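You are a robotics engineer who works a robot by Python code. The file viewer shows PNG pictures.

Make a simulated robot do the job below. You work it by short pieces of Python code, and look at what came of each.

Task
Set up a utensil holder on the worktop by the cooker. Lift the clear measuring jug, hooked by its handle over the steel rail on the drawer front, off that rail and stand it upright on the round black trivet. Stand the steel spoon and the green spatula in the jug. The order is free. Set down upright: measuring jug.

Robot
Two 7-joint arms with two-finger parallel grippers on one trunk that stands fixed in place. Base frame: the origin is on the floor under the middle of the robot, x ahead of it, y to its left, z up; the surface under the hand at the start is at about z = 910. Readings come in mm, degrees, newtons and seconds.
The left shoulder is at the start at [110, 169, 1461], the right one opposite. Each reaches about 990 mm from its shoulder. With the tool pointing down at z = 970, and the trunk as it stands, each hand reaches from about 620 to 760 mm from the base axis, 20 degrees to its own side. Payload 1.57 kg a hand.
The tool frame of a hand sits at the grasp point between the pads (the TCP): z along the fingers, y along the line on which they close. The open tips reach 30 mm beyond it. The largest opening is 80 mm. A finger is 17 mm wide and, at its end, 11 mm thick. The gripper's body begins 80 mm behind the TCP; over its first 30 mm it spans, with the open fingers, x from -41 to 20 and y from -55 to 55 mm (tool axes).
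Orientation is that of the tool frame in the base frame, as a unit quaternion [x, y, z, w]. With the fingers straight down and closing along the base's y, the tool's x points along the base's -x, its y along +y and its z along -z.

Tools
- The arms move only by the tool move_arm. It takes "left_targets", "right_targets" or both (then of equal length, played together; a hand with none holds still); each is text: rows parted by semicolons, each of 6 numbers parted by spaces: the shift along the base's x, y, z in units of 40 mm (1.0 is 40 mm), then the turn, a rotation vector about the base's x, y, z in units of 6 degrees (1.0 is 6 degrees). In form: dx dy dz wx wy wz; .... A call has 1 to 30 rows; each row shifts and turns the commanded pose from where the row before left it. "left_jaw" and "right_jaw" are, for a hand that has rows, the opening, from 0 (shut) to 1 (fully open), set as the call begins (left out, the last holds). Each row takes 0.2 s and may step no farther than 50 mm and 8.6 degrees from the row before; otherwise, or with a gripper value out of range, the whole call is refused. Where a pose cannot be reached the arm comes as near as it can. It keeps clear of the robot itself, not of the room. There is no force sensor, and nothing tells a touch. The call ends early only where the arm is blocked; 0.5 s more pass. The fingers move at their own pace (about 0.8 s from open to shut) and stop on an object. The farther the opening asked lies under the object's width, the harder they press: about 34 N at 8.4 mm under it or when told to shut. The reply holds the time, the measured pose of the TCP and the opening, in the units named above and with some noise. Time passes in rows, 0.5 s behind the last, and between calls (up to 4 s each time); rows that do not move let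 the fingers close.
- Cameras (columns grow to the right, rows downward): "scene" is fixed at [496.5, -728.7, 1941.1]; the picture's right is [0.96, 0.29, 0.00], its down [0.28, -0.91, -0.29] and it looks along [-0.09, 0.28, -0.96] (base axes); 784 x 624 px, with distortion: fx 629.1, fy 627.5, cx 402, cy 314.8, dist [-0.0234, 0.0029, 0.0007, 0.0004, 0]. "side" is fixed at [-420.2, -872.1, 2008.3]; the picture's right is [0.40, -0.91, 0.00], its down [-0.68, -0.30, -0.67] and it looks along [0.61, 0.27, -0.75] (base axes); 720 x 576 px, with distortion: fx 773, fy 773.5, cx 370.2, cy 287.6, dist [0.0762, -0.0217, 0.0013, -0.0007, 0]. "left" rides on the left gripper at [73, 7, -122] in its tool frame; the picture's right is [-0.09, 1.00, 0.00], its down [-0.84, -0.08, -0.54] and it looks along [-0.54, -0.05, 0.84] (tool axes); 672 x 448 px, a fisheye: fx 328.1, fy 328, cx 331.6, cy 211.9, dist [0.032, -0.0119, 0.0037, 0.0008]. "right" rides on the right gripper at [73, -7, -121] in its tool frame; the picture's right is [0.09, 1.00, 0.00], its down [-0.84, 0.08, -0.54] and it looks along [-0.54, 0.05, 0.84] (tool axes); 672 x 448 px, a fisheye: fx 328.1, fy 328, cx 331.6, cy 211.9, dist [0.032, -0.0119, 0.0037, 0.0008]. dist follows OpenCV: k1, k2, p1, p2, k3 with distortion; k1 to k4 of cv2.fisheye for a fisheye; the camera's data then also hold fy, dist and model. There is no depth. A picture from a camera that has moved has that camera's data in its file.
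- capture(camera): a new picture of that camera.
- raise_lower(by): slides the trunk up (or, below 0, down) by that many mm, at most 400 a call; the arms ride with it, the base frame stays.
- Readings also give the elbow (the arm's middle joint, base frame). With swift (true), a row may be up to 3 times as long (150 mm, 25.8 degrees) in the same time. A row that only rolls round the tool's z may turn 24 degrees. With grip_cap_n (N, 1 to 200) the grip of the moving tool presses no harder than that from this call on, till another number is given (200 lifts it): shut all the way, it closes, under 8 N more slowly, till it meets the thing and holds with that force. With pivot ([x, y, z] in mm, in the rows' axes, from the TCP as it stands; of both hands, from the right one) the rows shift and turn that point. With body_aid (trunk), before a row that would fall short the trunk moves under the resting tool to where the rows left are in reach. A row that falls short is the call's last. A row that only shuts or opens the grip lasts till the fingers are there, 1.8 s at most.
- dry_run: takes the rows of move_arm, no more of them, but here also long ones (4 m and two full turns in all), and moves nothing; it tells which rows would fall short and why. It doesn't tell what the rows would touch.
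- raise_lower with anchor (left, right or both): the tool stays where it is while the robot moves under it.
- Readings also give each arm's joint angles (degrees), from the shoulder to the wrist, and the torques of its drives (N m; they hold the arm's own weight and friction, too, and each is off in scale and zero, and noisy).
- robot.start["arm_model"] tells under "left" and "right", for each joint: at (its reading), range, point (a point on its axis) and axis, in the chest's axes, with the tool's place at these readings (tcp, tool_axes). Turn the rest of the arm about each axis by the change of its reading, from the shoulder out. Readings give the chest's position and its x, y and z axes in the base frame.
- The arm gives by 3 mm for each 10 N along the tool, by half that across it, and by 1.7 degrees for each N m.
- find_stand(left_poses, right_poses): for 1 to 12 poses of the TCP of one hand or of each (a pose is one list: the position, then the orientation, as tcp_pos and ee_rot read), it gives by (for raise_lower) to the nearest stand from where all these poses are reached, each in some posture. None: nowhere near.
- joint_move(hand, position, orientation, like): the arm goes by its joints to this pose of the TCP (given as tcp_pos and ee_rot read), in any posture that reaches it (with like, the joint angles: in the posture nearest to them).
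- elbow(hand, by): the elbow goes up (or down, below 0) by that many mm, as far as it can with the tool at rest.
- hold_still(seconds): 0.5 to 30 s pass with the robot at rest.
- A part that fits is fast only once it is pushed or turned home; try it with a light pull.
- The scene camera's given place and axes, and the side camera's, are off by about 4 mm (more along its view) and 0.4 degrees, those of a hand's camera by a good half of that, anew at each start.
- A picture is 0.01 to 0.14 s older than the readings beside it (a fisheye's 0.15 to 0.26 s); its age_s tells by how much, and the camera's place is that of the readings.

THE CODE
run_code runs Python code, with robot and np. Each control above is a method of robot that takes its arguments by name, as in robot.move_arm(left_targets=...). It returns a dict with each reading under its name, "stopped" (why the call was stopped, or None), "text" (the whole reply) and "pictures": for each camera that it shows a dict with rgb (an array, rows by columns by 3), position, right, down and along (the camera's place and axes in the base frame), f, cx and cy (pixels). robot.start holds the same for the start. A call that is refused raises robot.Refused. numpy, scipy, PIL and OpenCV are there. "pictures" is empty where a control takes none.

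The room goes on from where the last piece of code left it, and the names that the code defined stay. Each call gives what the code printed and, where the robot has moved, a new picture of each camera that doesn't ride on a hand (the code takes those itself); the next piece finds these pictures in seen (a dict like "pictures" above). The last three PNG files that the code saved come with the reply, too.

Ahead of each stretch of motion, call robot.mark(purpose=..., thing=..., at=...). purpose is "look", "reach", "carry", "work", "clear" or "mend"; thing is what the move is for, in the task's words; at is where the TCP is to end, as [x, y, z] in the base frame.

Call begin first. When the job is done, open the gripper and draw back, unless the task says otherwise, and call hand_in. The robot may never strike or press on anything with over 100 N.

Request:
begin()

```text
The code runs in /workdir/runs/start0.
time_s: 0.0
left_tcp_pos: [686.4, -54.6, 1155.5]
left_ee_rot: [0.0, 1.0, 0.001, -0.001]
left_opening: 80.2
left_joint angles: [-15.7, 35.0, -3.7, 0.7, 1.9, -35.9, 23.4]
left_joint torques: [0.5, 14.96, -1.01, 1.83, -0.04, 0.17, -0.13]
left_elbow: [503.3, 25.3, 1405.1]
right_tcp_pos: [423.8, -607.9, 1127.6]
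right_ee_rot: [-0.001, 1.0, 0.001, -0.001]
right_opening: 80.0
right_joint angles: [1.0, 32.9, 34.8, 5.0, -8.8, -37.6, -74.0]
right_joint torques: [-0.43, 10.79, -2.18, 2.32, 0.1, -0.03, 0.08]
right_elbow: [366.4, -419.6, 1364.1]
trunk travel left (down, up): [-775.0, 115.0]
chest position: [4.3, -1.1, 1375.4]
chest axes: [[1.0, 0.0, -0.0032], [0.0, 1.0, 0.0015], [0.0032, -0.0015, 1.0]]
at 0 s; pictures: scene, side
```

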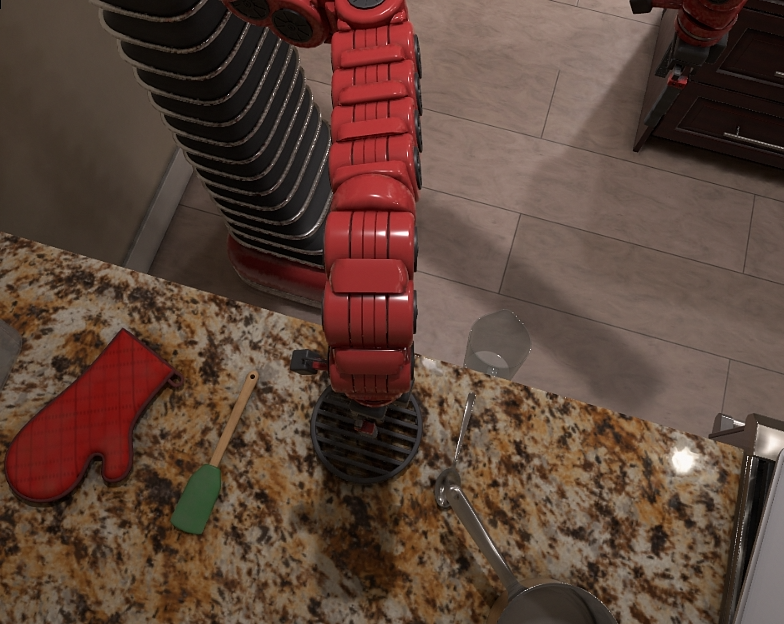

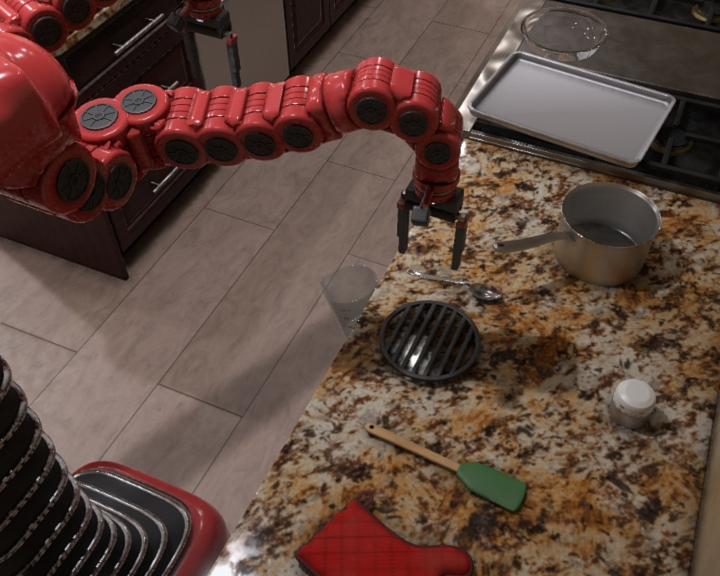

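```python
import cv2, json
from PIL import Image
print({k:(v if k not in('pictures',) else None) for k,v in robot.start.items()})
for k,v in robot.start['pictures'].items():
    print(k,{a:b for a,b in v.items() if a!='rgb'})
L=robot.capture(camera='left'); R=robot.capture(camera='right')
print(L.keys())
print({a:b for a,b in L['pictures']['left'].items() if a!='rgb'})
print({a:b for a,b in R['pictures']['right'].items() if a!='rgb'})
def save(rgb,name,scale=1,box=None):
    im=Image.fromarray(np.asarray(rgb).astype(np.uint8))
    if box: im=im.crop(box)
    if scale!=1: im=im.resize((int(im.width*scale),int(im.height*scale)),Image.LANCZOS)
    im.save(name)
save(L['pictures']['left']['rgb'],'l.png',2)
save(R['pictures']['right']['rgb'],'r.png',2)
```

```text
{'stopped': None, 'text': 'time_s: 0.0\nleft_tcp_pos: [686.4, -54.6, 1155.5]\nleft_ee_rot: [0.0, 1.0, 0.001, -0.001]\nleft_opening: 80.2\nleft_joint angles: [-15.7, 35.0, -3.7, 0.7, 1.9, -35.9, 23.4]\nleft_joint torques: [0.5, 14.96, -1.01, 1.83, -0.04, 0.17, -0.13]\nleft_elbow: [503.3, 25.3, 1405.1]\nright_tcp_pos: [423.8, -607.9, 1127.6]\nright_ee_rot: [-0.001, 1.0, 0.001, -0.001]\nright_opening: 80.0\nright_joint angles: [1.0, 32.9, 34.8, 5.0, -8.8, -37.6, -74.0]\nright_joint torques: [-0.43, 10.79, -2.18, 2.32, 0.1, -0.03, 0.08]\nright_elbow: [366.4, -419.6, 1364.1]\ntrunk travel left (down, up): [-775.0, 115.0]\nchest position: [4.3, -1.1, 1375.4]\nchest axes: [[1.0, 0.0, -0.0032], [0.0, 1.0, 0.0015], [0.0032, -0.0015, 1.0]]', 'time_s': 0.0, 'left_tcp_pos': [686.4, -54.6, 1155.5], 'left_ee_rot': [0.0, 1.0, 0.001, -0.001], 'left_opening': 80.2, 'left_joint angles': [-15.7, 35.0, -3.7, 0.7, 1.9, -35.9, 23.4], 'left_joint torques': [0.5, 14.96, -1.01, 1.83, -0.04, 0.17, -0.13], 'left_elbow': [503.3, 25.3, 1405.1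], 'right_tcp_pos': [423.8, -607.9, 1127.6], 'right_ee_rot': [-0.001, 1.0, 0.001, -0.001], 'right_opening': 80.0, 'right_joint angles': [1.0, 32.9, 34.8, 5.0, -8.8, -37.6, -74.0], 'right_joint torques': [-0.43, 10.79, -2.18, 2.32, 0.1, -0.03, 0.08], 'right_elbow': [366.4, -419.6, 1364.1], 'trunk travel left (down, up)': [-775.0, 115.0], 'chest position': [4.3, -1.1, 1375.4], 'chest axes': [[1.0, 0.0, -0.0032], [0.0, 1.0, 0.0015], [0.0032, -0.0015, 1.0]], 'pictures': None, 'arm_model': {'left': {'at': [-15.66, 35.02, -3.67, 0.72, 1.94, -35.93, 23.37], 'range': [[-141.0, 141.0], [-24.0, 37.0], [-36.0, 36.0], [-17.0, 37.0], [-164.0, 164.0], [-39.0, 39.0], [-172.0, 172.0]], 'point': [[105.4, 171.5, 85.7], [189.8, 147.8, -65.9], [295.7, 114.3, -35.6], [498.8, 26.8, 28.8], [549.0, 5.1, 46.6], [678.2, -50.6, -0.7], [678.4, -50.6, -60.7]], 'axis': [[-0.0032, 0.0015, 1.0], [-0.8096, -2.8887, 0.0017], [-0.5067, 0.1431, 1.9294], [-1.5455, -3.687, -0.1324], [-0.8729, 0.377, -0.3096], [-1.1888, -2.7544, -0.0026], [-0.0043, 0.0009, 1.0]], 'slides': [False, False, False, False, False, False, False], 'tcp': [679.1, -50.8, -215.7], 'tool_axes': [[-1.0, -0.0005, -0.0043], [-0.0005, 1.0, -0.0009], [0.0043, -0.0009, -1.0]]}, 'right': {'at': [1.0, 32.92, 34.83, 5.0, -8.84, -37.59, -73.97], 'range': [[-141.0, 141.0], [-24.0, 37.0], [-36.0, 36.0], [-17.0, 37.0], [-164.0, 164.0], [-39.0, 39.0], [-172.0, 172.0]], 'point': [[105.4, -167.2, 86.1], [189.7, -168.9, -70.5], [292.7, -203.6, -54.1], [362.3, -417.9, -11.9], [376.9, -468.8, 10.5], [416.2, -604.5, -28.2], [416.5, -604.6, -88.2]], 'axis': [[0.0032, -0.0015, -1.0], [-0.0522, -2.9995, 0.0042], [0.3112, -0.0082, -1.9756], [-3.7287, -1.3261, -0.5818], [0.2539, -0.8851, 0.3902], [-2.8823, -0.8322, -0.0121], [0.0049, -0.0023, -1.0]], 'slides': [False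, False, False, False, False, False, False], 'tcp': [417.3, -605.0, -243.2], 'tool_axes': [[-1.0, -0.0012, -0.0049], [-0.0012, 1.0, -0.0024], [0.0049, -0.0023, -1.0]]}}}
scene {'position': array([ 496.5, -728.7, 1941.1]), 'right': array([0.9557, 0.2942, 0.    ]), 'down': array([ 0.2812, -0.9137, -0.2935]), 'along': array([-0.0863,  0.2805, -0.956 ]), 'f': 629.1, 'cx': 402.0, 'cy': 314.8, 'fy': 627.5, 'dist': array([-0.0234,  0.0029,  0.0007,  0.0004,  0.    ]), 'model': 'radial', 'age_s': 0.104}
right {'position': array([ 352.8, -615.5, 1249.5]), 'right': array([-9.210e-02,  9.957e-01,  3.000e-04]), 'down': array([0.8374, 0.0773, 0.5411]), 'along': array([ 0.5388,  0.0502, -0.8409]), 'f': 328.1, 'cx': 331.6, 'cy': 211.9, 'fy': 328.0, 'dist': array([ 0.032 , -0.0119,  0.0037,  0.0008]), 'model': 'fisheye', 'age_s': 0.213}
left {'position': array([ 615.3,  -47.4, 1276.7]), 'right': array([0.091 , 0.9959, 0.0017]), 'down': array([ 0.8377, -0.0775,  0.5406]), 'along': array([ 0.5385, -0.0478, -0.8413]), 'f': 328.1, 'cx': 331.6, 'cy': 211.9, 'fy': 328.0, 'dist': array([ 0.032 , -0.0119,  0.0037,  0.0008]), 'model': 'fisheye', 'age_s': 0.165}
side {'position': array([-420.2, -872.1, 2008.3]), 'right': array([ 0.4048, -0.9144,  0.    ]), 'down': array([-0.6829, -0.3023, -0.665 ]), 'along': array([ 0.6081,  0.2692, -0.7468]), 'f': 773.0, 'cx': 370.2, 'cy': 287.6, 'fy': 773.5, 'dist': array([ 0.0762, -0.0217,  0.0013, -0.0007,  0.    ]), 'model': 'radial', 'age_s': 0.074}
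dict_keys(['stopped', 'text', 'taken', 'pictures'])
{'position': array([ 615.3,  -47.4, 1276.7]), 'right': array([0.091 , 0.9959, 0.0017]), 'down': array([ 0.8377, -0.0775,  0.5406]), 'along': array([ 0.5385, -0.0478, -0.8413]), 'f': 328.1, 'cx': 331.6, 'cy': 211.9, 'fy': 328.0, 'dist': array([ 0.032 , -0.0119,  0.0037,  0.0008]), 'model': 'fisheye', 'age_s': 0.165}
{'position': array([ 352.8, -615.5, 1249.5]), 'right': array([-9.210e-02,  9.957e-01,  3.000e-04]), 'down': array([0.8374, 0.0773, 0.5411]), 'along': array([ 0.5388,  0.0502, -0.8409]), 'f': 328.1, 'cx': 331.6, 'cy': 211.9, 'fy': 328.0, 'dist': array([ 0.032 , -0.0119,  0.0037,  0.0008]), 'model': 'fisheye', 'age_s': 0.213}
at 0 s; pictures: l.png, r.png
```

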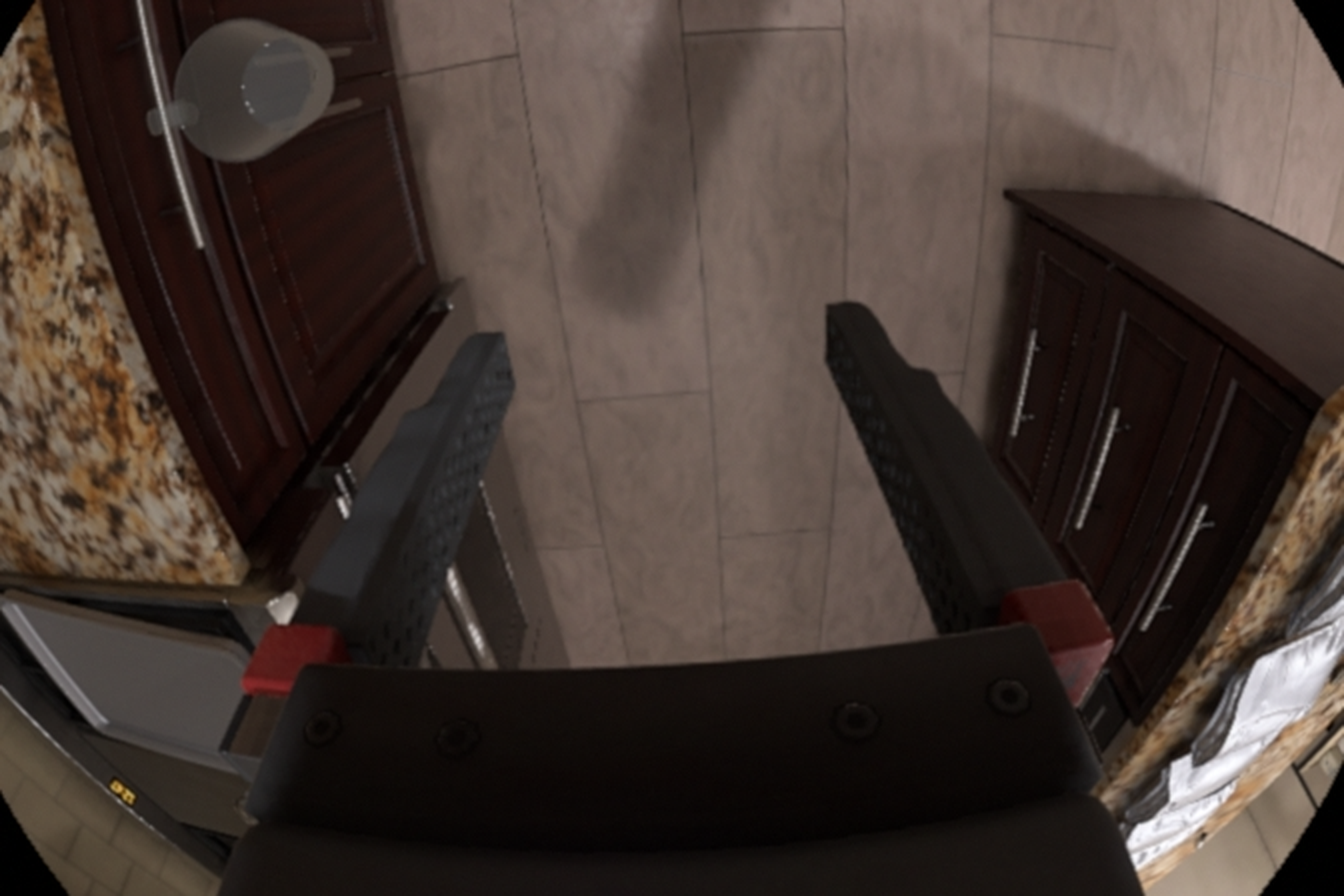

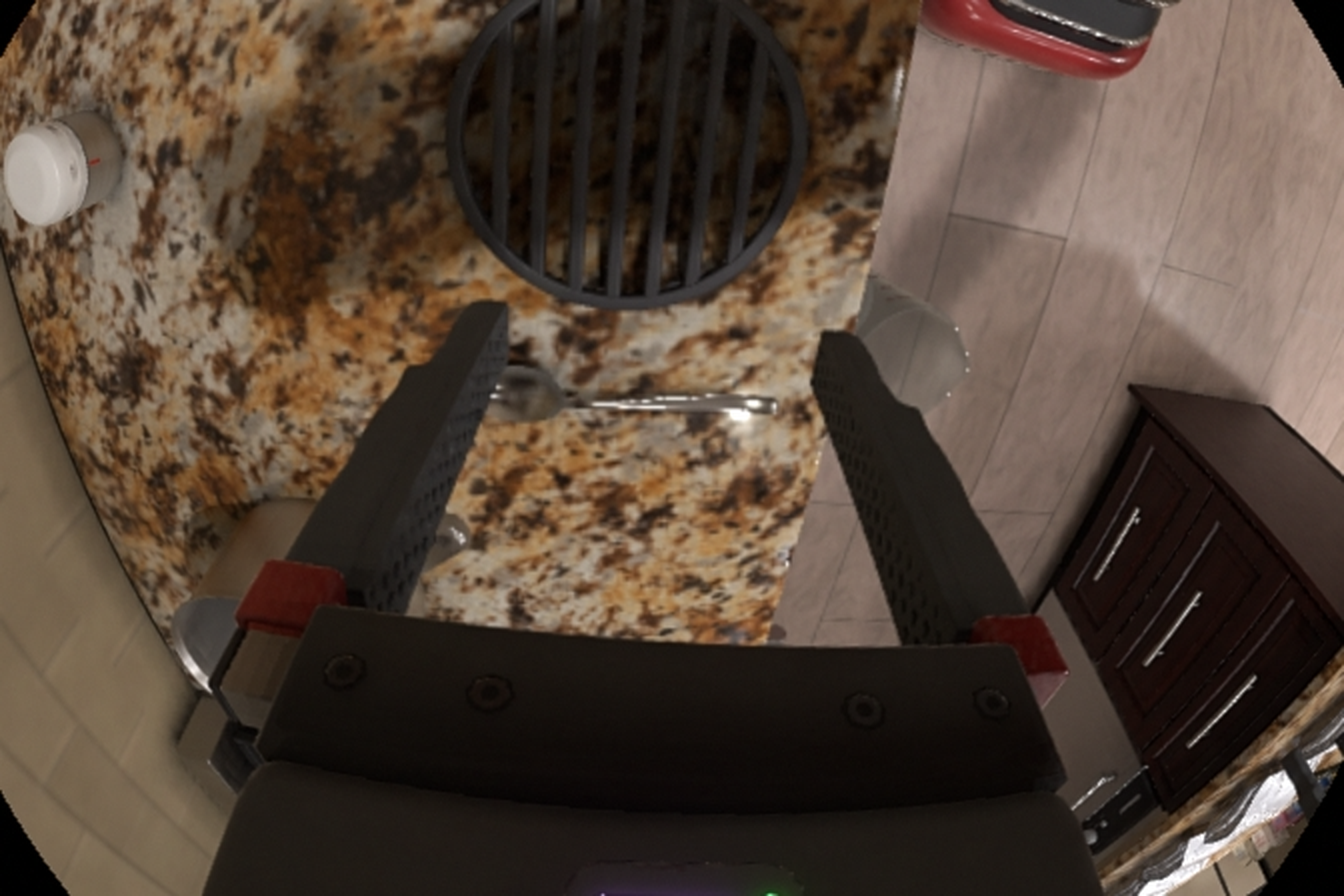

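```python
from scipy.spatial.transform import Rotation as Rot
from scipy.optimize import least_squares
def Kof(c): return np.array([[c['f'],0,c['cx']],[0,c.get('fy',c['f']),c['cy']],[0,0,1.]])
def Rof(c):
    M=np.array([c['right'],c['down'],c['along']],float)
    u,s,vt=np.linalg.svd(M); return u@vt
def ray(c,uv):
    p=np.array(uv,float).reshape(-1,1,2)
    if c.get('model')=='fisheye':
        x=(p[:,0,0]-c['cx'])/c['f']; y=(p[:,0,1]-c['cy'])/c['fy']
        td=np.hypot(x,y); k=c['dist']; t=td.copy()
        for i in range(20):
            f=t*(1+k[0]*t**2+k[1]*t**4+k[2]*t**6+k[3]*t**8)-td
            df=1+3*k[0]*t**2+5*k[1]*t**4+7*k[2]*t**6+9*k[3]*t**8
            t-=f/df
        s=np.sin(t)/np.maximum(td,1e-9)
        d=np.c_[x*s,y*s,np.cos(t)]
    else:
        n=cv2.undistortPoints(p,Kof(c),np.array(c['dist'],float)).reshape(-1,2)
        d=np.c_[n,np.ones(len(n))]
    d=d@Rof(c); d/=np.linalg.norm(d,axis=1)[:,None]
    return d[0] if np.ndim(uv)==1 else d
def proj(c,P):
    P=np.array(P,float); one=P.ndim==1
    q=(P.reshape(-1,3)-c['position'])@Rof(c).T
    if c.get('model')=='fisheye':
        r=np.hypot(q[:,0],q[:,1]); t=np.arctan2(r,q[:,2]); k=c['dist']
        td=t*(1+k[0]*t**2+k[1]*t**4+k[2]*t**6+k[3]*t**8)
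        uv=np.c_[c['f']*td*q[:,0]/np.maximum(r,1e-9)+c['cx'],c['fy']*td*q[:,1]/np.maximum(r,1e-9)+c['cy']]
    else:
        uv=cv2.projectPoints(q.reshape(-1,1,3),np.zeros(3),np.zeros(3),Kof(c),np.array(c['dist'],float))[0].reshape(-1,2)
    return uv[0] if one else uv
def onz(c,uv,z):
    d=ray(c,uv); o=np.array(c['position'],float)
    if d.ndim==1: return o+d*(z-o[2])/d[2]
    return o+d*((z-o[2])/d[:,2])[:,None]
def tri(*pairs):
    A=np.zeros((3,3));b=np.zeros(3)
    for c,uv in pairs:
        d=ray(c,uv); M=np.eye(3)-np.outer(d,d); A+=M; b+=M@np.array(c['position'],float)
    P=np.linalg.solve(A,b)
    return P.round(1),[np.round(proj(c,P)-uv,1) for c,uv in pairs]
from PIL import ImageDraw
def zoom(c,box,name,scale=6,gamma=1.0,pts=None,lines=None,grid=True):
    rgb=np.asarray(c['rgb']).astype(float)
    rgb=(255*(rgb/255)**gamma).clip(0,255).astype(np.uint8)
    x0,y0,x1,y1=box
    im=Image.fromarray(rgb).crop(box).resize((int((x1-x0)*scale),int((y1-y0)*scale)),Image.BICUBIC)
    d=ImageDraw.Draw(im)
    T=lambda u:((u[0]-x0+.5)*scale,(u[1]-y0+.5)*scale)
    if grid:
        st=10 if scale>=5 else (20 if scale>=2.5 else 50)
        for x in range((x0//st+1)*st,x1,st):
            X=T((x,0))[0]; d.line([(X,0),(X,8)],fill=(255,255,0)); d.text((X+2,8),str(x),fill=(255,255,0))
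        for y in range((y0//st+1)*st,y1,st):
            Y=T((0,y))[1]; d.line([(0,Y),(8,Y)],fill=(255,255,0)); d.text((10,Y-5),str(y),fill=(255,255,0))
    cols=[(0,255,0),(0,255,255),(255,0,255),(255,255,0),(255,128,0),(80,160,255)]
    if pts is not None:
        for P in pts:
            u=T(proj(c,P)); d.ellipse([u[0]-2,u[1]-2,u[0]+2,u[1]+2],fill=(0,255,0))
    if lines is not None:
        for i,Ls in enumerate(lines):
            uu=[T(u) for u in proj(c,np.array(Ls))]; d.line(uu,fill=cols[i%6],width=1)
    im.save(name)
S0=robot.start['pictures']['scene']; D0=robot.start['pictures']['side']; L0=L['pictures']['left']; R0=R['pictures']['right']
zoom(S0,(420,290,560,420),'a.png',8)
zoom(D0,(300,245,420,355),'b.png',9)
zoom(L0,(50,0,190,135),'c.png',8,gamma=0.7)
```

```text
at 0 s; pictures: a.png, b.png, c.png
```

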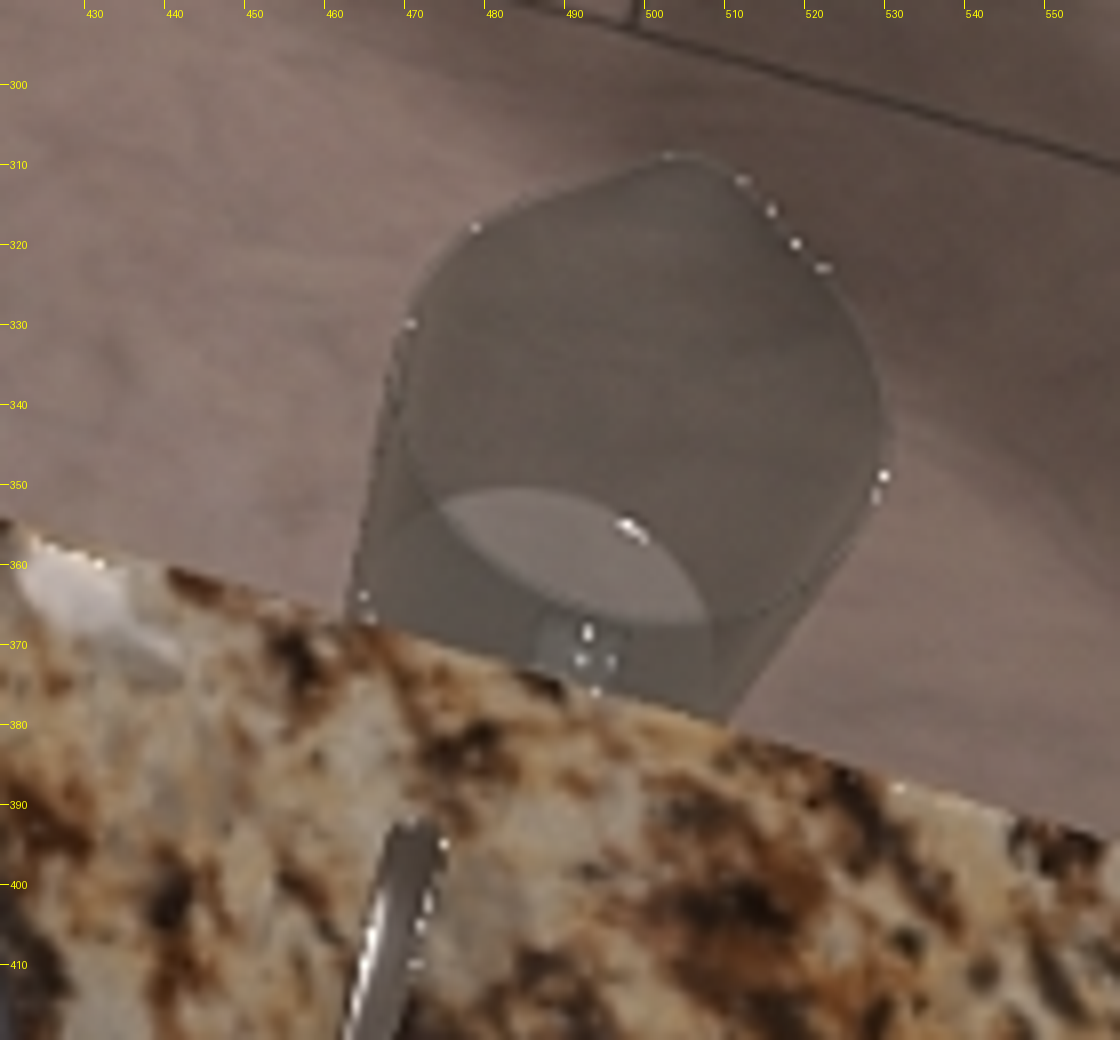

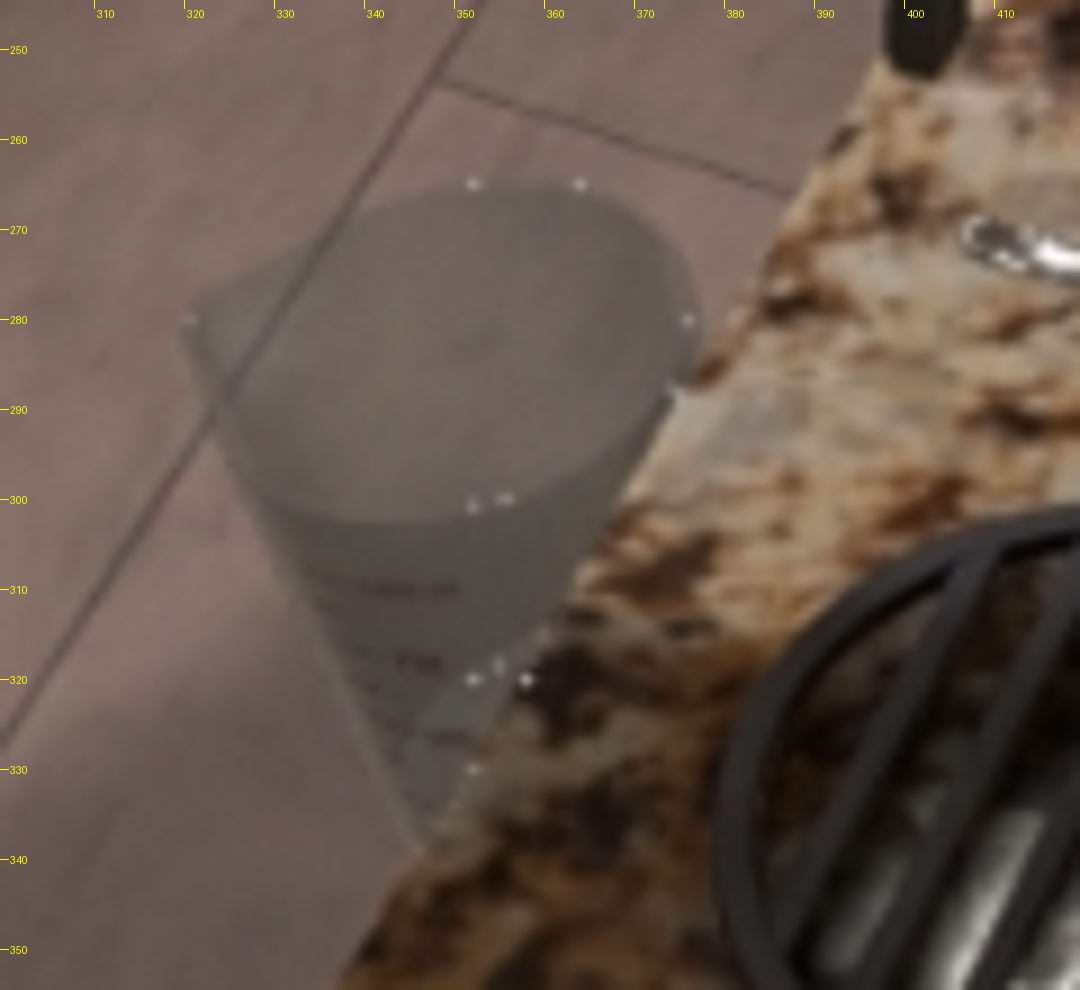

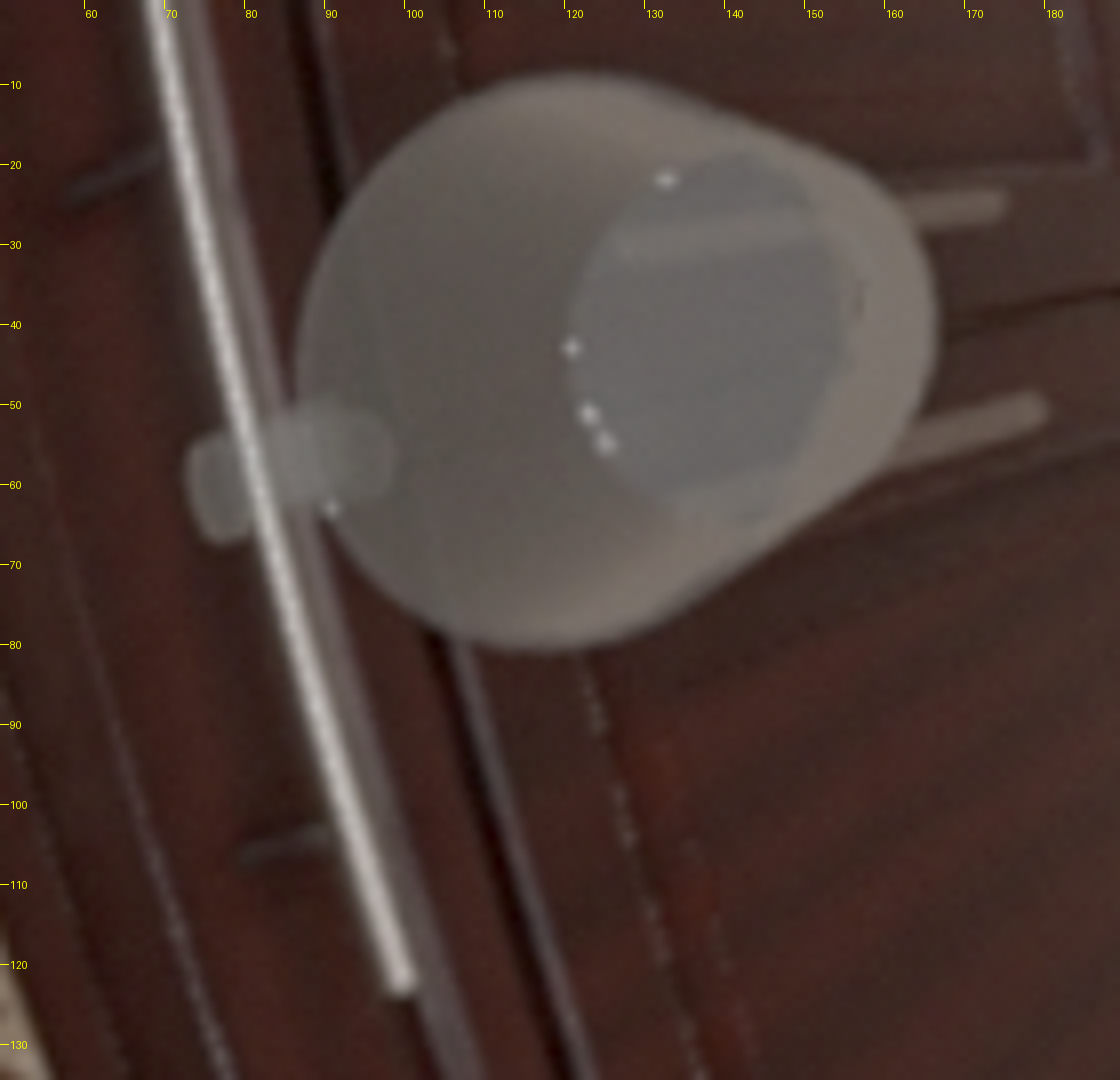

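```python
def avg(cam,n=8):
    cs=[robot.capture(camera=cam)['pictures'][cam] for i in range(n)]
    c=dict(cs[-1]); c['rgb']=np.mean([x['rgb'].astype(float) for x in cs],0)
    for k in('position','right','down','along'): c[k]=np.mean([x[k] for x in cs],0)
    return c
S0=avg('scene');D0=avg('side');L0=avg('left');R0=avg('right')
print('spout',tri((S0,(505,309)),(D0,(320,279))))
print('edge',onz(S0,[(420,355),(559,394),(0,233),(740,446)],910).round(1))
print('edge',onz(D0,[(396,252),(337,354),(212,573)],910).round(1))
print('edge',onz(R0,[(458,5),(432,140),(402,255),(385,318)],910).round(1))
zoom(S0,(290,370,490,530),'a.png',6)
zoom(D0,(365,250,525,395),'b.png',7)
zoom(R0,(200,0,520,230),'c.png',4)
```

```text
spout (array([ 580.8, -308.4,  752.5]), [array([-0.,  0.]), array([-0., -0.])])
edge [[ 453.2 -485.   910. ]
 [ 691.7 -481.   910. ]
 [-336.2 -491.4  910. ]
 [ 992.7 -478.   910. ]]
edge [[ 581.2 -484.7  910. ]
 [ 306.9 -486.1  910. ]
 [-111.4 -490.3  910. ]]
edge [[ 314.3 -492.3  910. ]
 [ 464.5 -492.   910. ]
 [ 631.5 -492.5  910. ]
 [ 768.  -489.2  910. ]]
at 0 s; pictures: a.png, b.png, c.png
```

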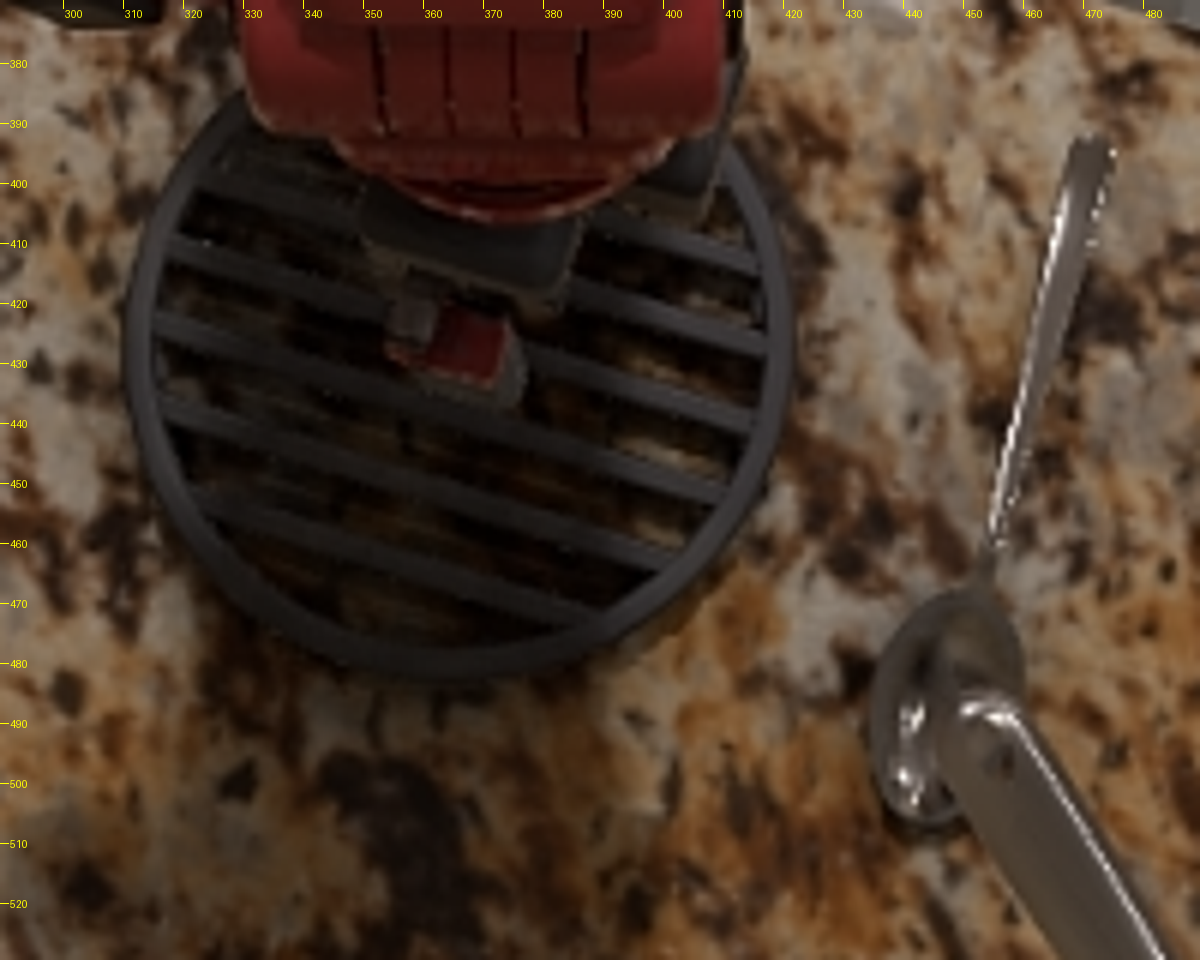

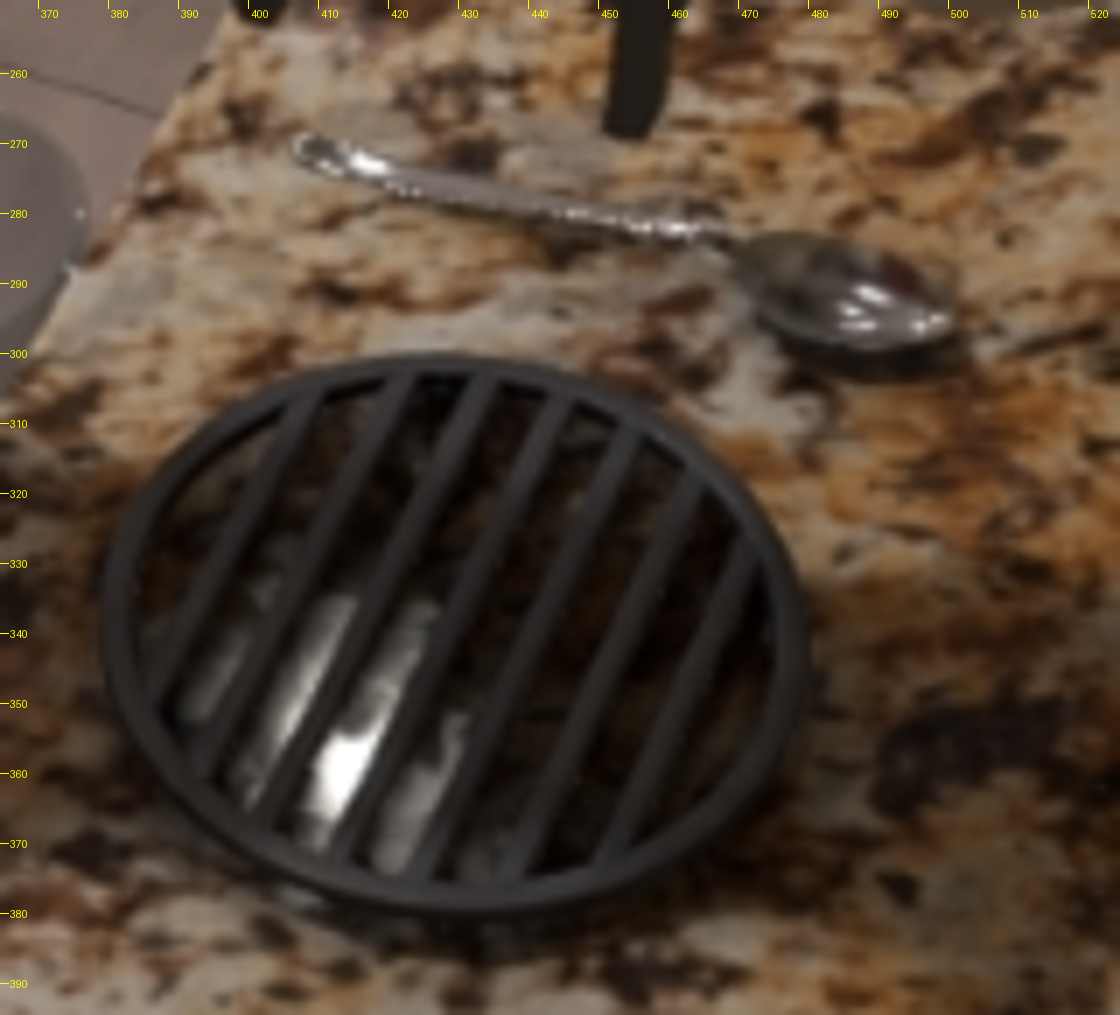

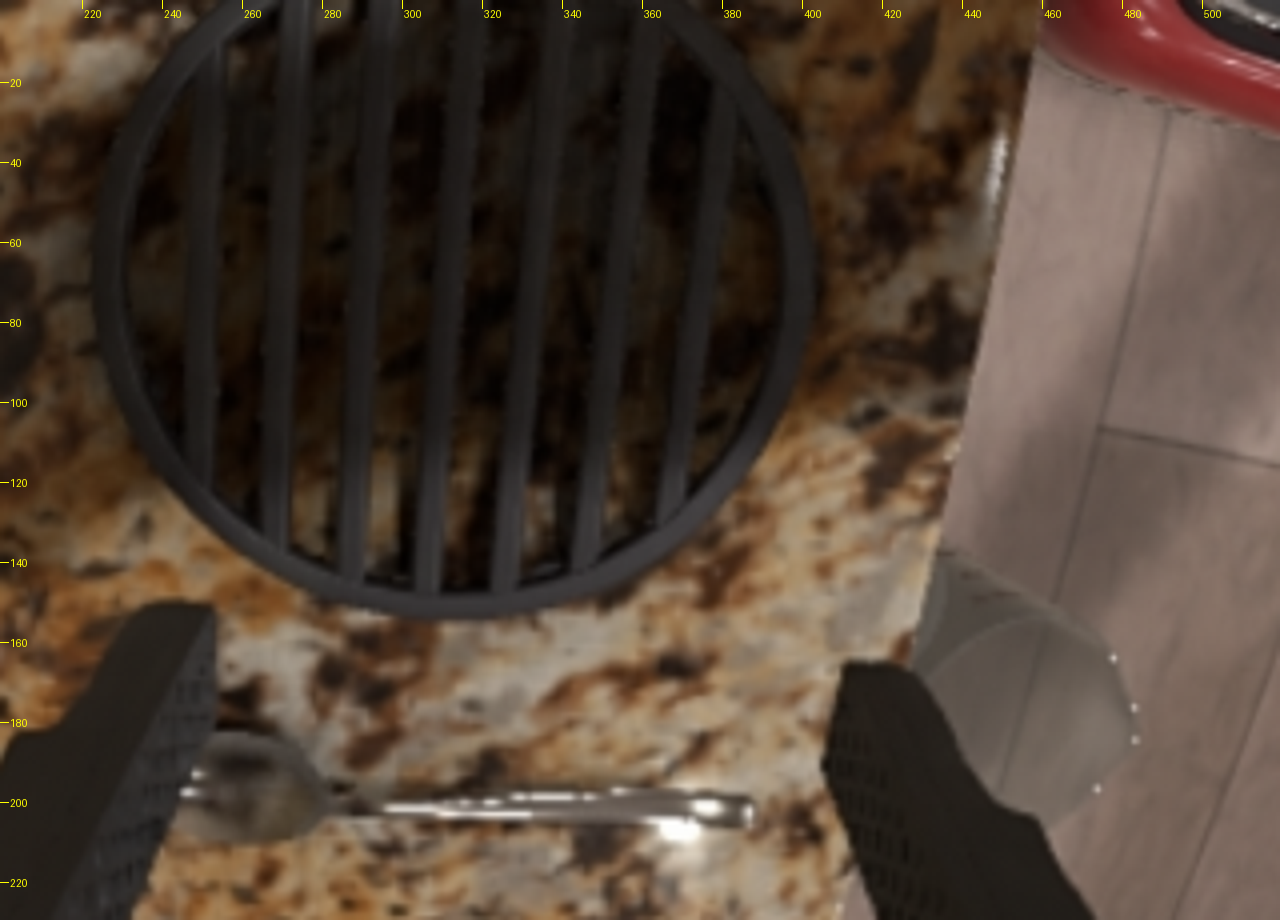

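```python
def ortho(c,x0,x1,y0,y1,z,res=1.0):
    xs=np.arange(x0,x1,res); ys=np.arange(y1,y0,-res)
    X,Y=np.meshgrid(xs,ys); P=np.c_[X.ravel(),Y.ravel(),np.full(X.size,z)]
    uv=proj(c,P).astype(np.float32)
    im=cv2.remap(np.asarray(c['rgb']).astype(np.float32),uv[:,0].reshape(X.shape),uv[:,1].reshape(X.shape),cv2.INTER_CUBIC)
    return im.clip(0,255)
B=(-150,950,-1050,-450)
oS=ortho(S0,*B,910);oD=ortho(D0,*B,910);oR=ortho(R0,*B,910); oL=ortho(L0,*B,910)
save(np.vstack([oS,oD]),'a.png'); save(np.vstack([oR,oL]),'b.png')
def match(a,b,w=30,s=22,step=30,th=0.75):
    ga=cv2.GaussianBlur(a.mean(2).astype(np.float32),(0,0),1.5); gb=cv2.GaussianBlur(b.mean(2).astype(np.float32),(0,0),1.5)
    out=[]
    for r in range(w+s,a.shape[0]-w-s,step):
        for q in range(w+s,a.shape[1]-w-s,step):
            t=ga[r-w:r+w+1,q-w:q+w+1]
            if t.std()<8 or (t<1).mean()>0: continue
            m=cv2.matchTemplate(gb[r-w-s:r+w+s+1,q-w-s:q+w+s+1],t,cv2.TM_CCOEFF_NORMED)
            i,j=np.unravel_index(m.argmax(),m.shape)
            if m[i,j]>th and 0<i<2*s and 0<j<2*s:
                di=.5*(m[i-1,j]-m[i+1,j])/(m[i-1,j]-2*m[i,j]+m[i+1,j]); dj=.5*(m[i,j-1]-m[i,j+1])/(m[i,j-1]-2*m[i,j]+m[i,j+1])
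                out.append((q,r,q+j+dj-s,r+i+di-s,m[i,j]))
    return np.array(out)
for n,(a,b) in dict(SD=(oS,oD),SR=(oS,oR),DR=(oD,oR),SL=(oS,oL)).items():
    m=match(a,b,th=0.85); print(n,len(m))
    if len(m):
        for k in m[::max(1,len(m)//10)]: print('  ',k[0]+B[0],B[3]-k[1],round(k[2]-k[0],1),round(-(k[3]-k[1]),1),round(k[4],2))
```

```text
SD 212
   232.0 -502.0 -9.2 -0.3 0.89
   112.0 -562.0 -9.0 0.3 1.0
   832.0 -592.0 -15.4 -3.3 0.98
   262.0 -652.0 -10.0 -0.2 1.0
   622.0 -682.0 -12.9 -1.7 0.92
   652.0 -712.0 -13.3 -1.9 0.91
   82.0 -772.0 -9.9 0.8 0.89
   232.0 -802.0 -10.7 0.2 0.99
   352.0 -832.0 -11.5 -0.2 0.99
   472.0 -862.0 -12.5 -0.1 0.99
   172.0 -952.0 -11.4 0.4 0.99
SR 83
   622.0 -502.0 -5.1 -8.8 0.96
   712.0 -532.0 -6.6 -9.0 0.98
   742.0 -562.0 -7.2 -8.9 0.99
   502.0 -622.0 -3.3 -6.6 0.93
   532.0 -652.0 -4.9 -6.1 0.85
   622.0 -682.0 -6.1 -6.5 0.94
   472.0 -712.0 -4.8 -5.3 0.97
   412.0 -772.0 -4.2 -3.5 0.99
   532.0 -802.0 -6.0 -3.9 1.0
   532.0 -832.0 -6.3 -3.6 0.99
   352.0 -892.0 -4.0 -1.6 0.97
DR 113
   352.0 -502.0 7.6 -4.4 0.94
   652.0 -532.0 7.2 -6.0 0.85
   742.0 -622.0 6.5 -5.5 0.98
   352.0 -742.0 9.9 -4.1 0.92
   502.0 -772.0 6.8 -3.4 0.99
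   412.0 -832.0 6.9 -2.4 1.0
   442.0 -862.0 6.7 -2.4 1.0
   472.0 -892.0 6.5 -2.2 0.99
   472.0 -922.0 6.5 -1.8 0.99
   562.0 -952.0 5.9 -2.1 1.0
   652.0 -982.0 5.3 -2.1 0.99
SL 48
   592.0 -502.0 -2.6 -6.1 0.91
   772.0 -502.0 -3.9 -7.4 0.95
   652.0 -532.0 -3.0 -7.0 0.99
   772.0 -532.0 -3.5 -7.9 0.98
   712.0 -562.0 -3.4 -7.5 0.97
   832.0 -562.0 -4.0 -8.0 0.96
   772.0 -592.0 -3.8 -7.4 0.95
   892.0 -592.0 -4.5 -8.2 0.94
   832.0 -622.0 -4.0 -8.1 0.96
   802.0 -652.0 -3.9 -7.8 0.97
   832.0 -682.0 -4.1 -7.7 0.95
   862.0 -712.0 -4.3 -8.1 0.95
at 0 s; pictures: a.png, b.png
```

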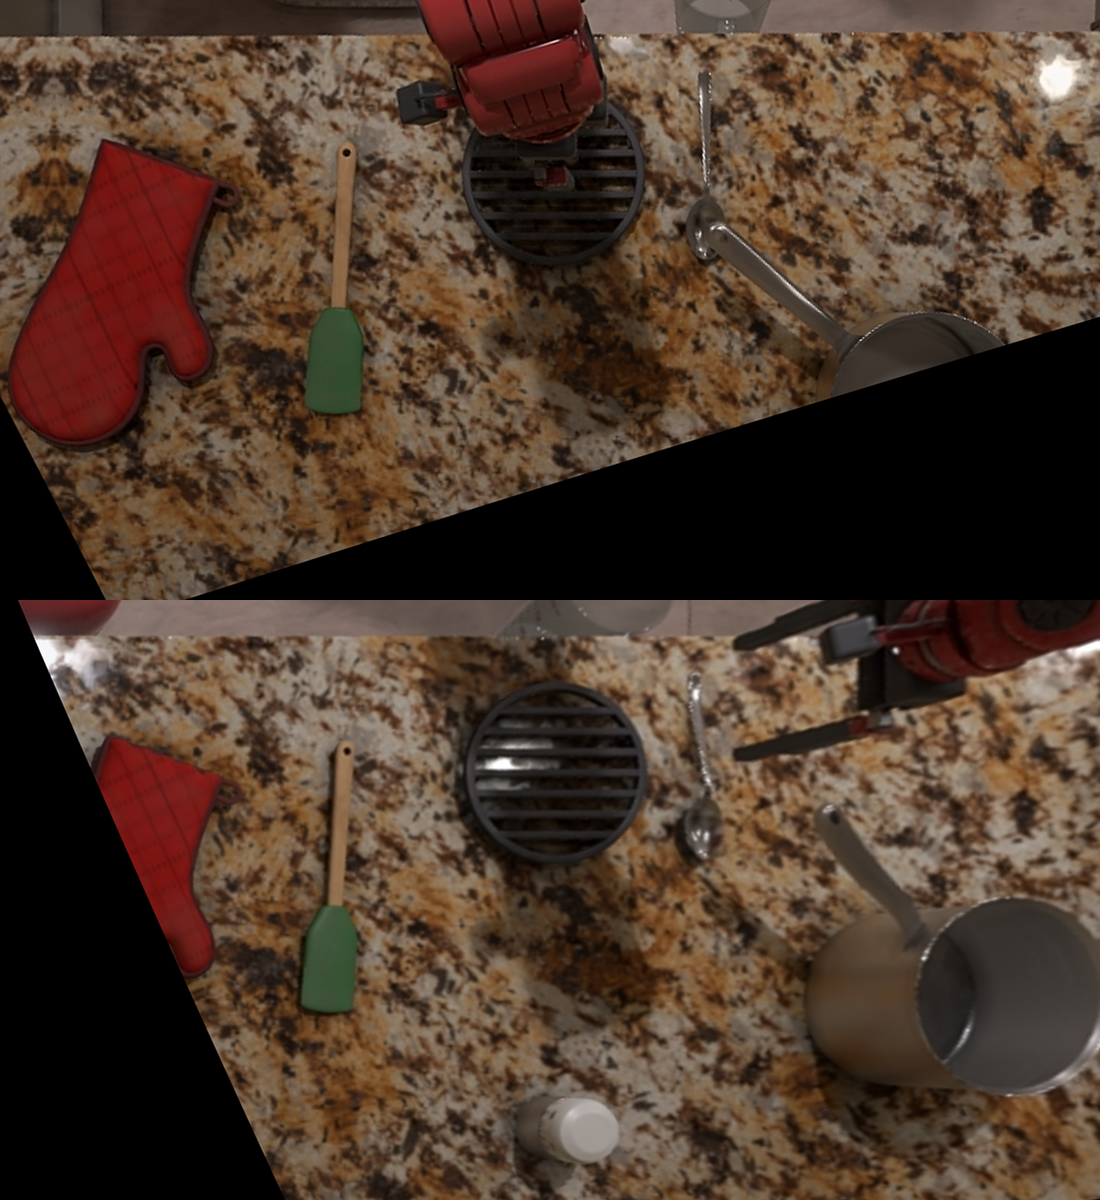

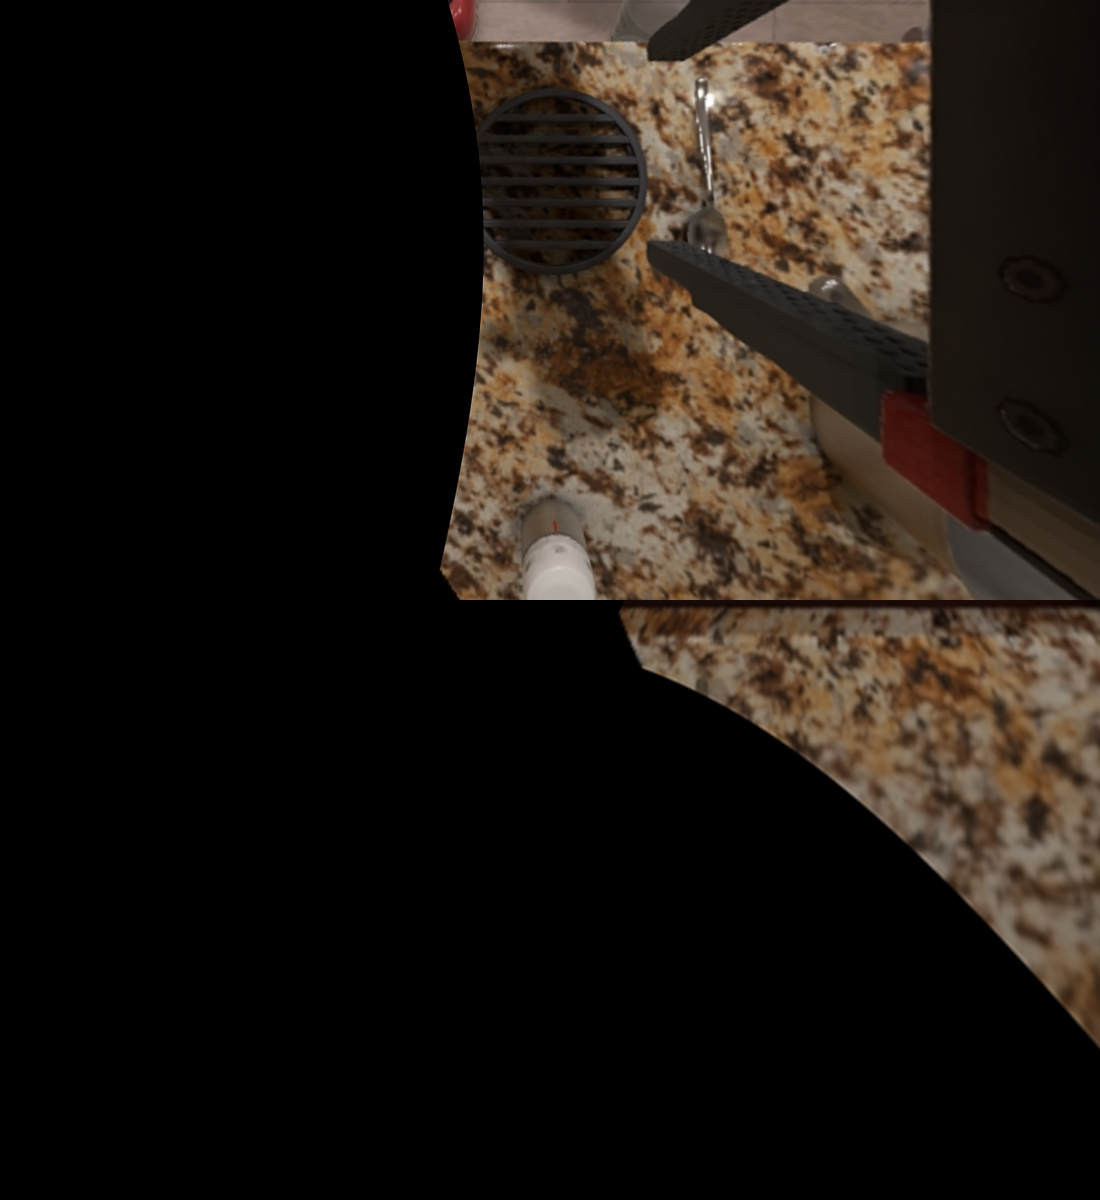

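```python
cams0=dict(S=S0,D=D0,R=R0,L=L0); orth=dict(S=oS,D=oD,R=oR,L=oL)
obs=[]
for a,b in ['SD','SR','DR','SL','DL','RL']:
    m=match(orth[a],orth[b],w=22,s=20,step=25,th=0.93)
    if not len(m): continue
    Pa=np.c_[m[:,0]+B[0],B[3]-m[:,1],np.full(len(m),910)]; Pb=np.c_[m[:,2]+B[0],B[3]-m[:,3],np.full(len(m),910)]
    ok=Pa[:,1]<-515
    obs.append((a,b,proj(cams0[a],Pa[ok]),proj(cams0[b],Pb[ok]))); print(a,b,ok.sum())
def adj(c,p):
    c=dict(c); r=Rot.from_rotvec(np.radians(p[3:6]))
    c['position']=np.array(c['position'])+p[:3]
    for k in('right','down','along'): c[k]=r.apply(c[k])
    return c
sig=dict(S=(4,.4),D=(4,.4),R=(1.5,.2),L=(1.5,.2))
def res(p,fixz=None):
    cs={k:adj(cams0[k],p[6*i:6*i+6]) for i,k in enumerate('SDRL')}
    z=910+p[24]; r=[]
    for a,b,ua,ub in obs:
        r.append(((onz(cs[a],ua,z)-onz(cs[b],ub,z))[:,:2]/0.6).ravel())
    for i,k in enumerate('SDRL'):
        r.append(p[6*i:6*i+3]/sig[k][0]*2); r.append(p[6*i+3:6*i+6]/sig[k][1]*2)
    r.append([p[24]/5*2])
    return np.concatenate(r)
sol=least_squares(res,np.zeros(25),loss='soft_l1')
print(sol.x[:24].reshape(4,6).round(2),sol.x[24], np.median(abs(res(sol.x))))
pS,pD,pR,pL=sol.x[:24].reshape(4,6)
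S=adj(S0,pS);D=adj(D0,pD);R1=adj(R0,pR);L1=adj(L0,pL); ZT=910+sol.x[24]
print('spout',tri((S,(505,309)),(D,(320,279)),(R1,(483.5,181))))
print('edge',onz(S,[(420,355),(559,394),(0,233),(740,446)],ZT).round(1))
print('edge',onz(D,[(396,252),(337,354),(212,573)],ZT).round(1))
print('edge',onz(R1,[(458,5),(432,140),(402,255),(385,318)],ZT).round(1))
```

```text
S D 278
S R 124
D R 163
S L 63
D L 43
R L 22
[[ 1.32 -0.42 -2.44 -0.3   0.27 -0.25]
 [-0.19 -2.36 -1.52 -0.1  -0.28 -0.07]
 [-0.61  0.32  2.81 -0.07  0.01  0.18]
 [ 0.39 -0.02 -0.25  0.07  0.05 -0.02]] -1.1918430254701606 0.1262484391801877
spout (array([ 576.2, -321. ,  765.2]), [array([-0.4, -0.3]), array([0.4, 1.2]), array([0.5, 1.7])])
edge [[ 450.8 -491.1  908.8]
 [ 688.6 -488.4  908.8]
 [-339.9 -493.1  908.8]
 [ 987.9 -487.1  908.8]]
edge [[ 590.3 -488.8  908.8]
 [ 314.2 -490.4  908.8]
 [-105.7 -494.7  908.8]]
edge [[ 312.8 -491.2  908.8]
 [ 464.7 -490.4  908.8]
 [ 633.6 -490.3  908.8]
 [ 771.5 -486.6  908.8]]
at 0 s; pictures: none, as the robot has not moved
```

```python
rimS=[(479,318),(473.5,324),(471,330),(469.5,340),(471,348),(474.5,353.5),(482,361),(492,366),(502,367.5),(508,367),(516,365),(524,359),(529,351),(530.5,343),(528,333)]
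botS=[(475,352.5),(484,350.2),(494,352.5),(503,359.5),(508,367),(508.5,374)]
rimD=[(342,267.5),(352,265),(364,265.3),(372,270),(376.5,279),(374,289),(366,296),(355,300.5),(345,302.3),(335,301.5),(329,298.5)]
rimL=[(121,8.7),(108,11.5),(97,19.5),(89.5,31),(86.7,45),(91,63),(97,72.5),(106,78.3),(118,80.5)]
botL=[(132,22),(125,29),(121,41),(122,52),(127,58.5),(134,63),(143,18.5)]
rimR=[(430,170),(435,163),(445,156.5),(455,154),(464,155)]
def frame(a):
    a=a/np.linalg.norm(a); u=np.cross([0,1,0],a); u/=np.linalg.norm(u); v=np.cross(a,u); return u,v,a
def circ(C,a,r,n=360):
    u,v,a=frame(np.array(a,float)); t=np.linspace(0,2*np.pi,n+1)
    return np.array(C)+r*(np.cos(t)[:,None]*u+np.sin(t)[:,None]*v)
def dcurve(c,P,pts):
    uv=proj(c,P); out=[]
    for p in np.array(pts,float):
        d=np.linalg.norm(uv[:-1]-p,axis=1); i=d.argmin(); t=uv[i+1]-uv[i-1 if i>0 else -2]; t/=np.linalg.norm(t)
        e=p-uv[i]; out.append(t[0]*e[1]-t[1]*e[0])
    return np.array(out)
def jm(p):
    a=np.array([p[3],p[4],1]);a/=np.linalg.norm(a)
    return circ(p[:3],a,p[5]),circ(p[:3]-a*p[6],a,p[7]),a
def rj(p):
    rim,bot,a=jm(p)
    return np.concatenate([dcurve(S,rim,rimS),dcurve(D,rim,rimD),dcurve(L1,rim,rimL),dcurve(R1,rim,rimR),dcurve(S,bot,botS),dcurve(L1,bot,botL)])
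sj=least_squares(rj,[575,-385,790,0,0.4,58,140,45],loss='soft_l1')
print(sj.x.round(3),rj(sj.x).round(1))
rim,bot,a=jm(sj.x); print(a,np.degrees(np.arctan2(a[1],a[2])), bot[:-1].mean(0))
zoom(S,(440,290,560,410),'a.png',7,lines=[rim,bot])
zoom(D,(300,245,420,365),'b.png',7,lines=[rim,bot])
zoom(L1,(50,0,190,135),'c.png',7,gamma=0.7,lines=[rim,bot])
```

```text
[ 5.81079e+02 -3.89616e+02  7.81316e+02  2.00000e-03  2.42000e-01
  5.88360e+01  1.40050e+02  4.73530e+01] [ 0.1 -0.4 -1.  -0.6  0.  -0.2 -0.1 -0.2 -0.4 -0.5 -0.1 -0.2  0.   0.3
  0.1 -0.  -0.   0.3 -0.5 -0.2  0.8  0.4 -0.3 -0.3 -0.  -0.2  0.9  0.8
  0.5  0.3 -0.3 -0.9  0.2  0.3  0.6  0.1  1.3  0.9 -0.  -1.1 -0.2  0.2
 -0.  -0.4  0.3 -0.2  0.1 -0.  -0.2  0.5 -0.  -0.   0. ]
[0.00155989 0.23504427 0.97198341] 13.594249332187275 [ 580.86066826 -422.53427393  645.18895139]
at 0 s; pictures: a.png, b.png, c.png
```

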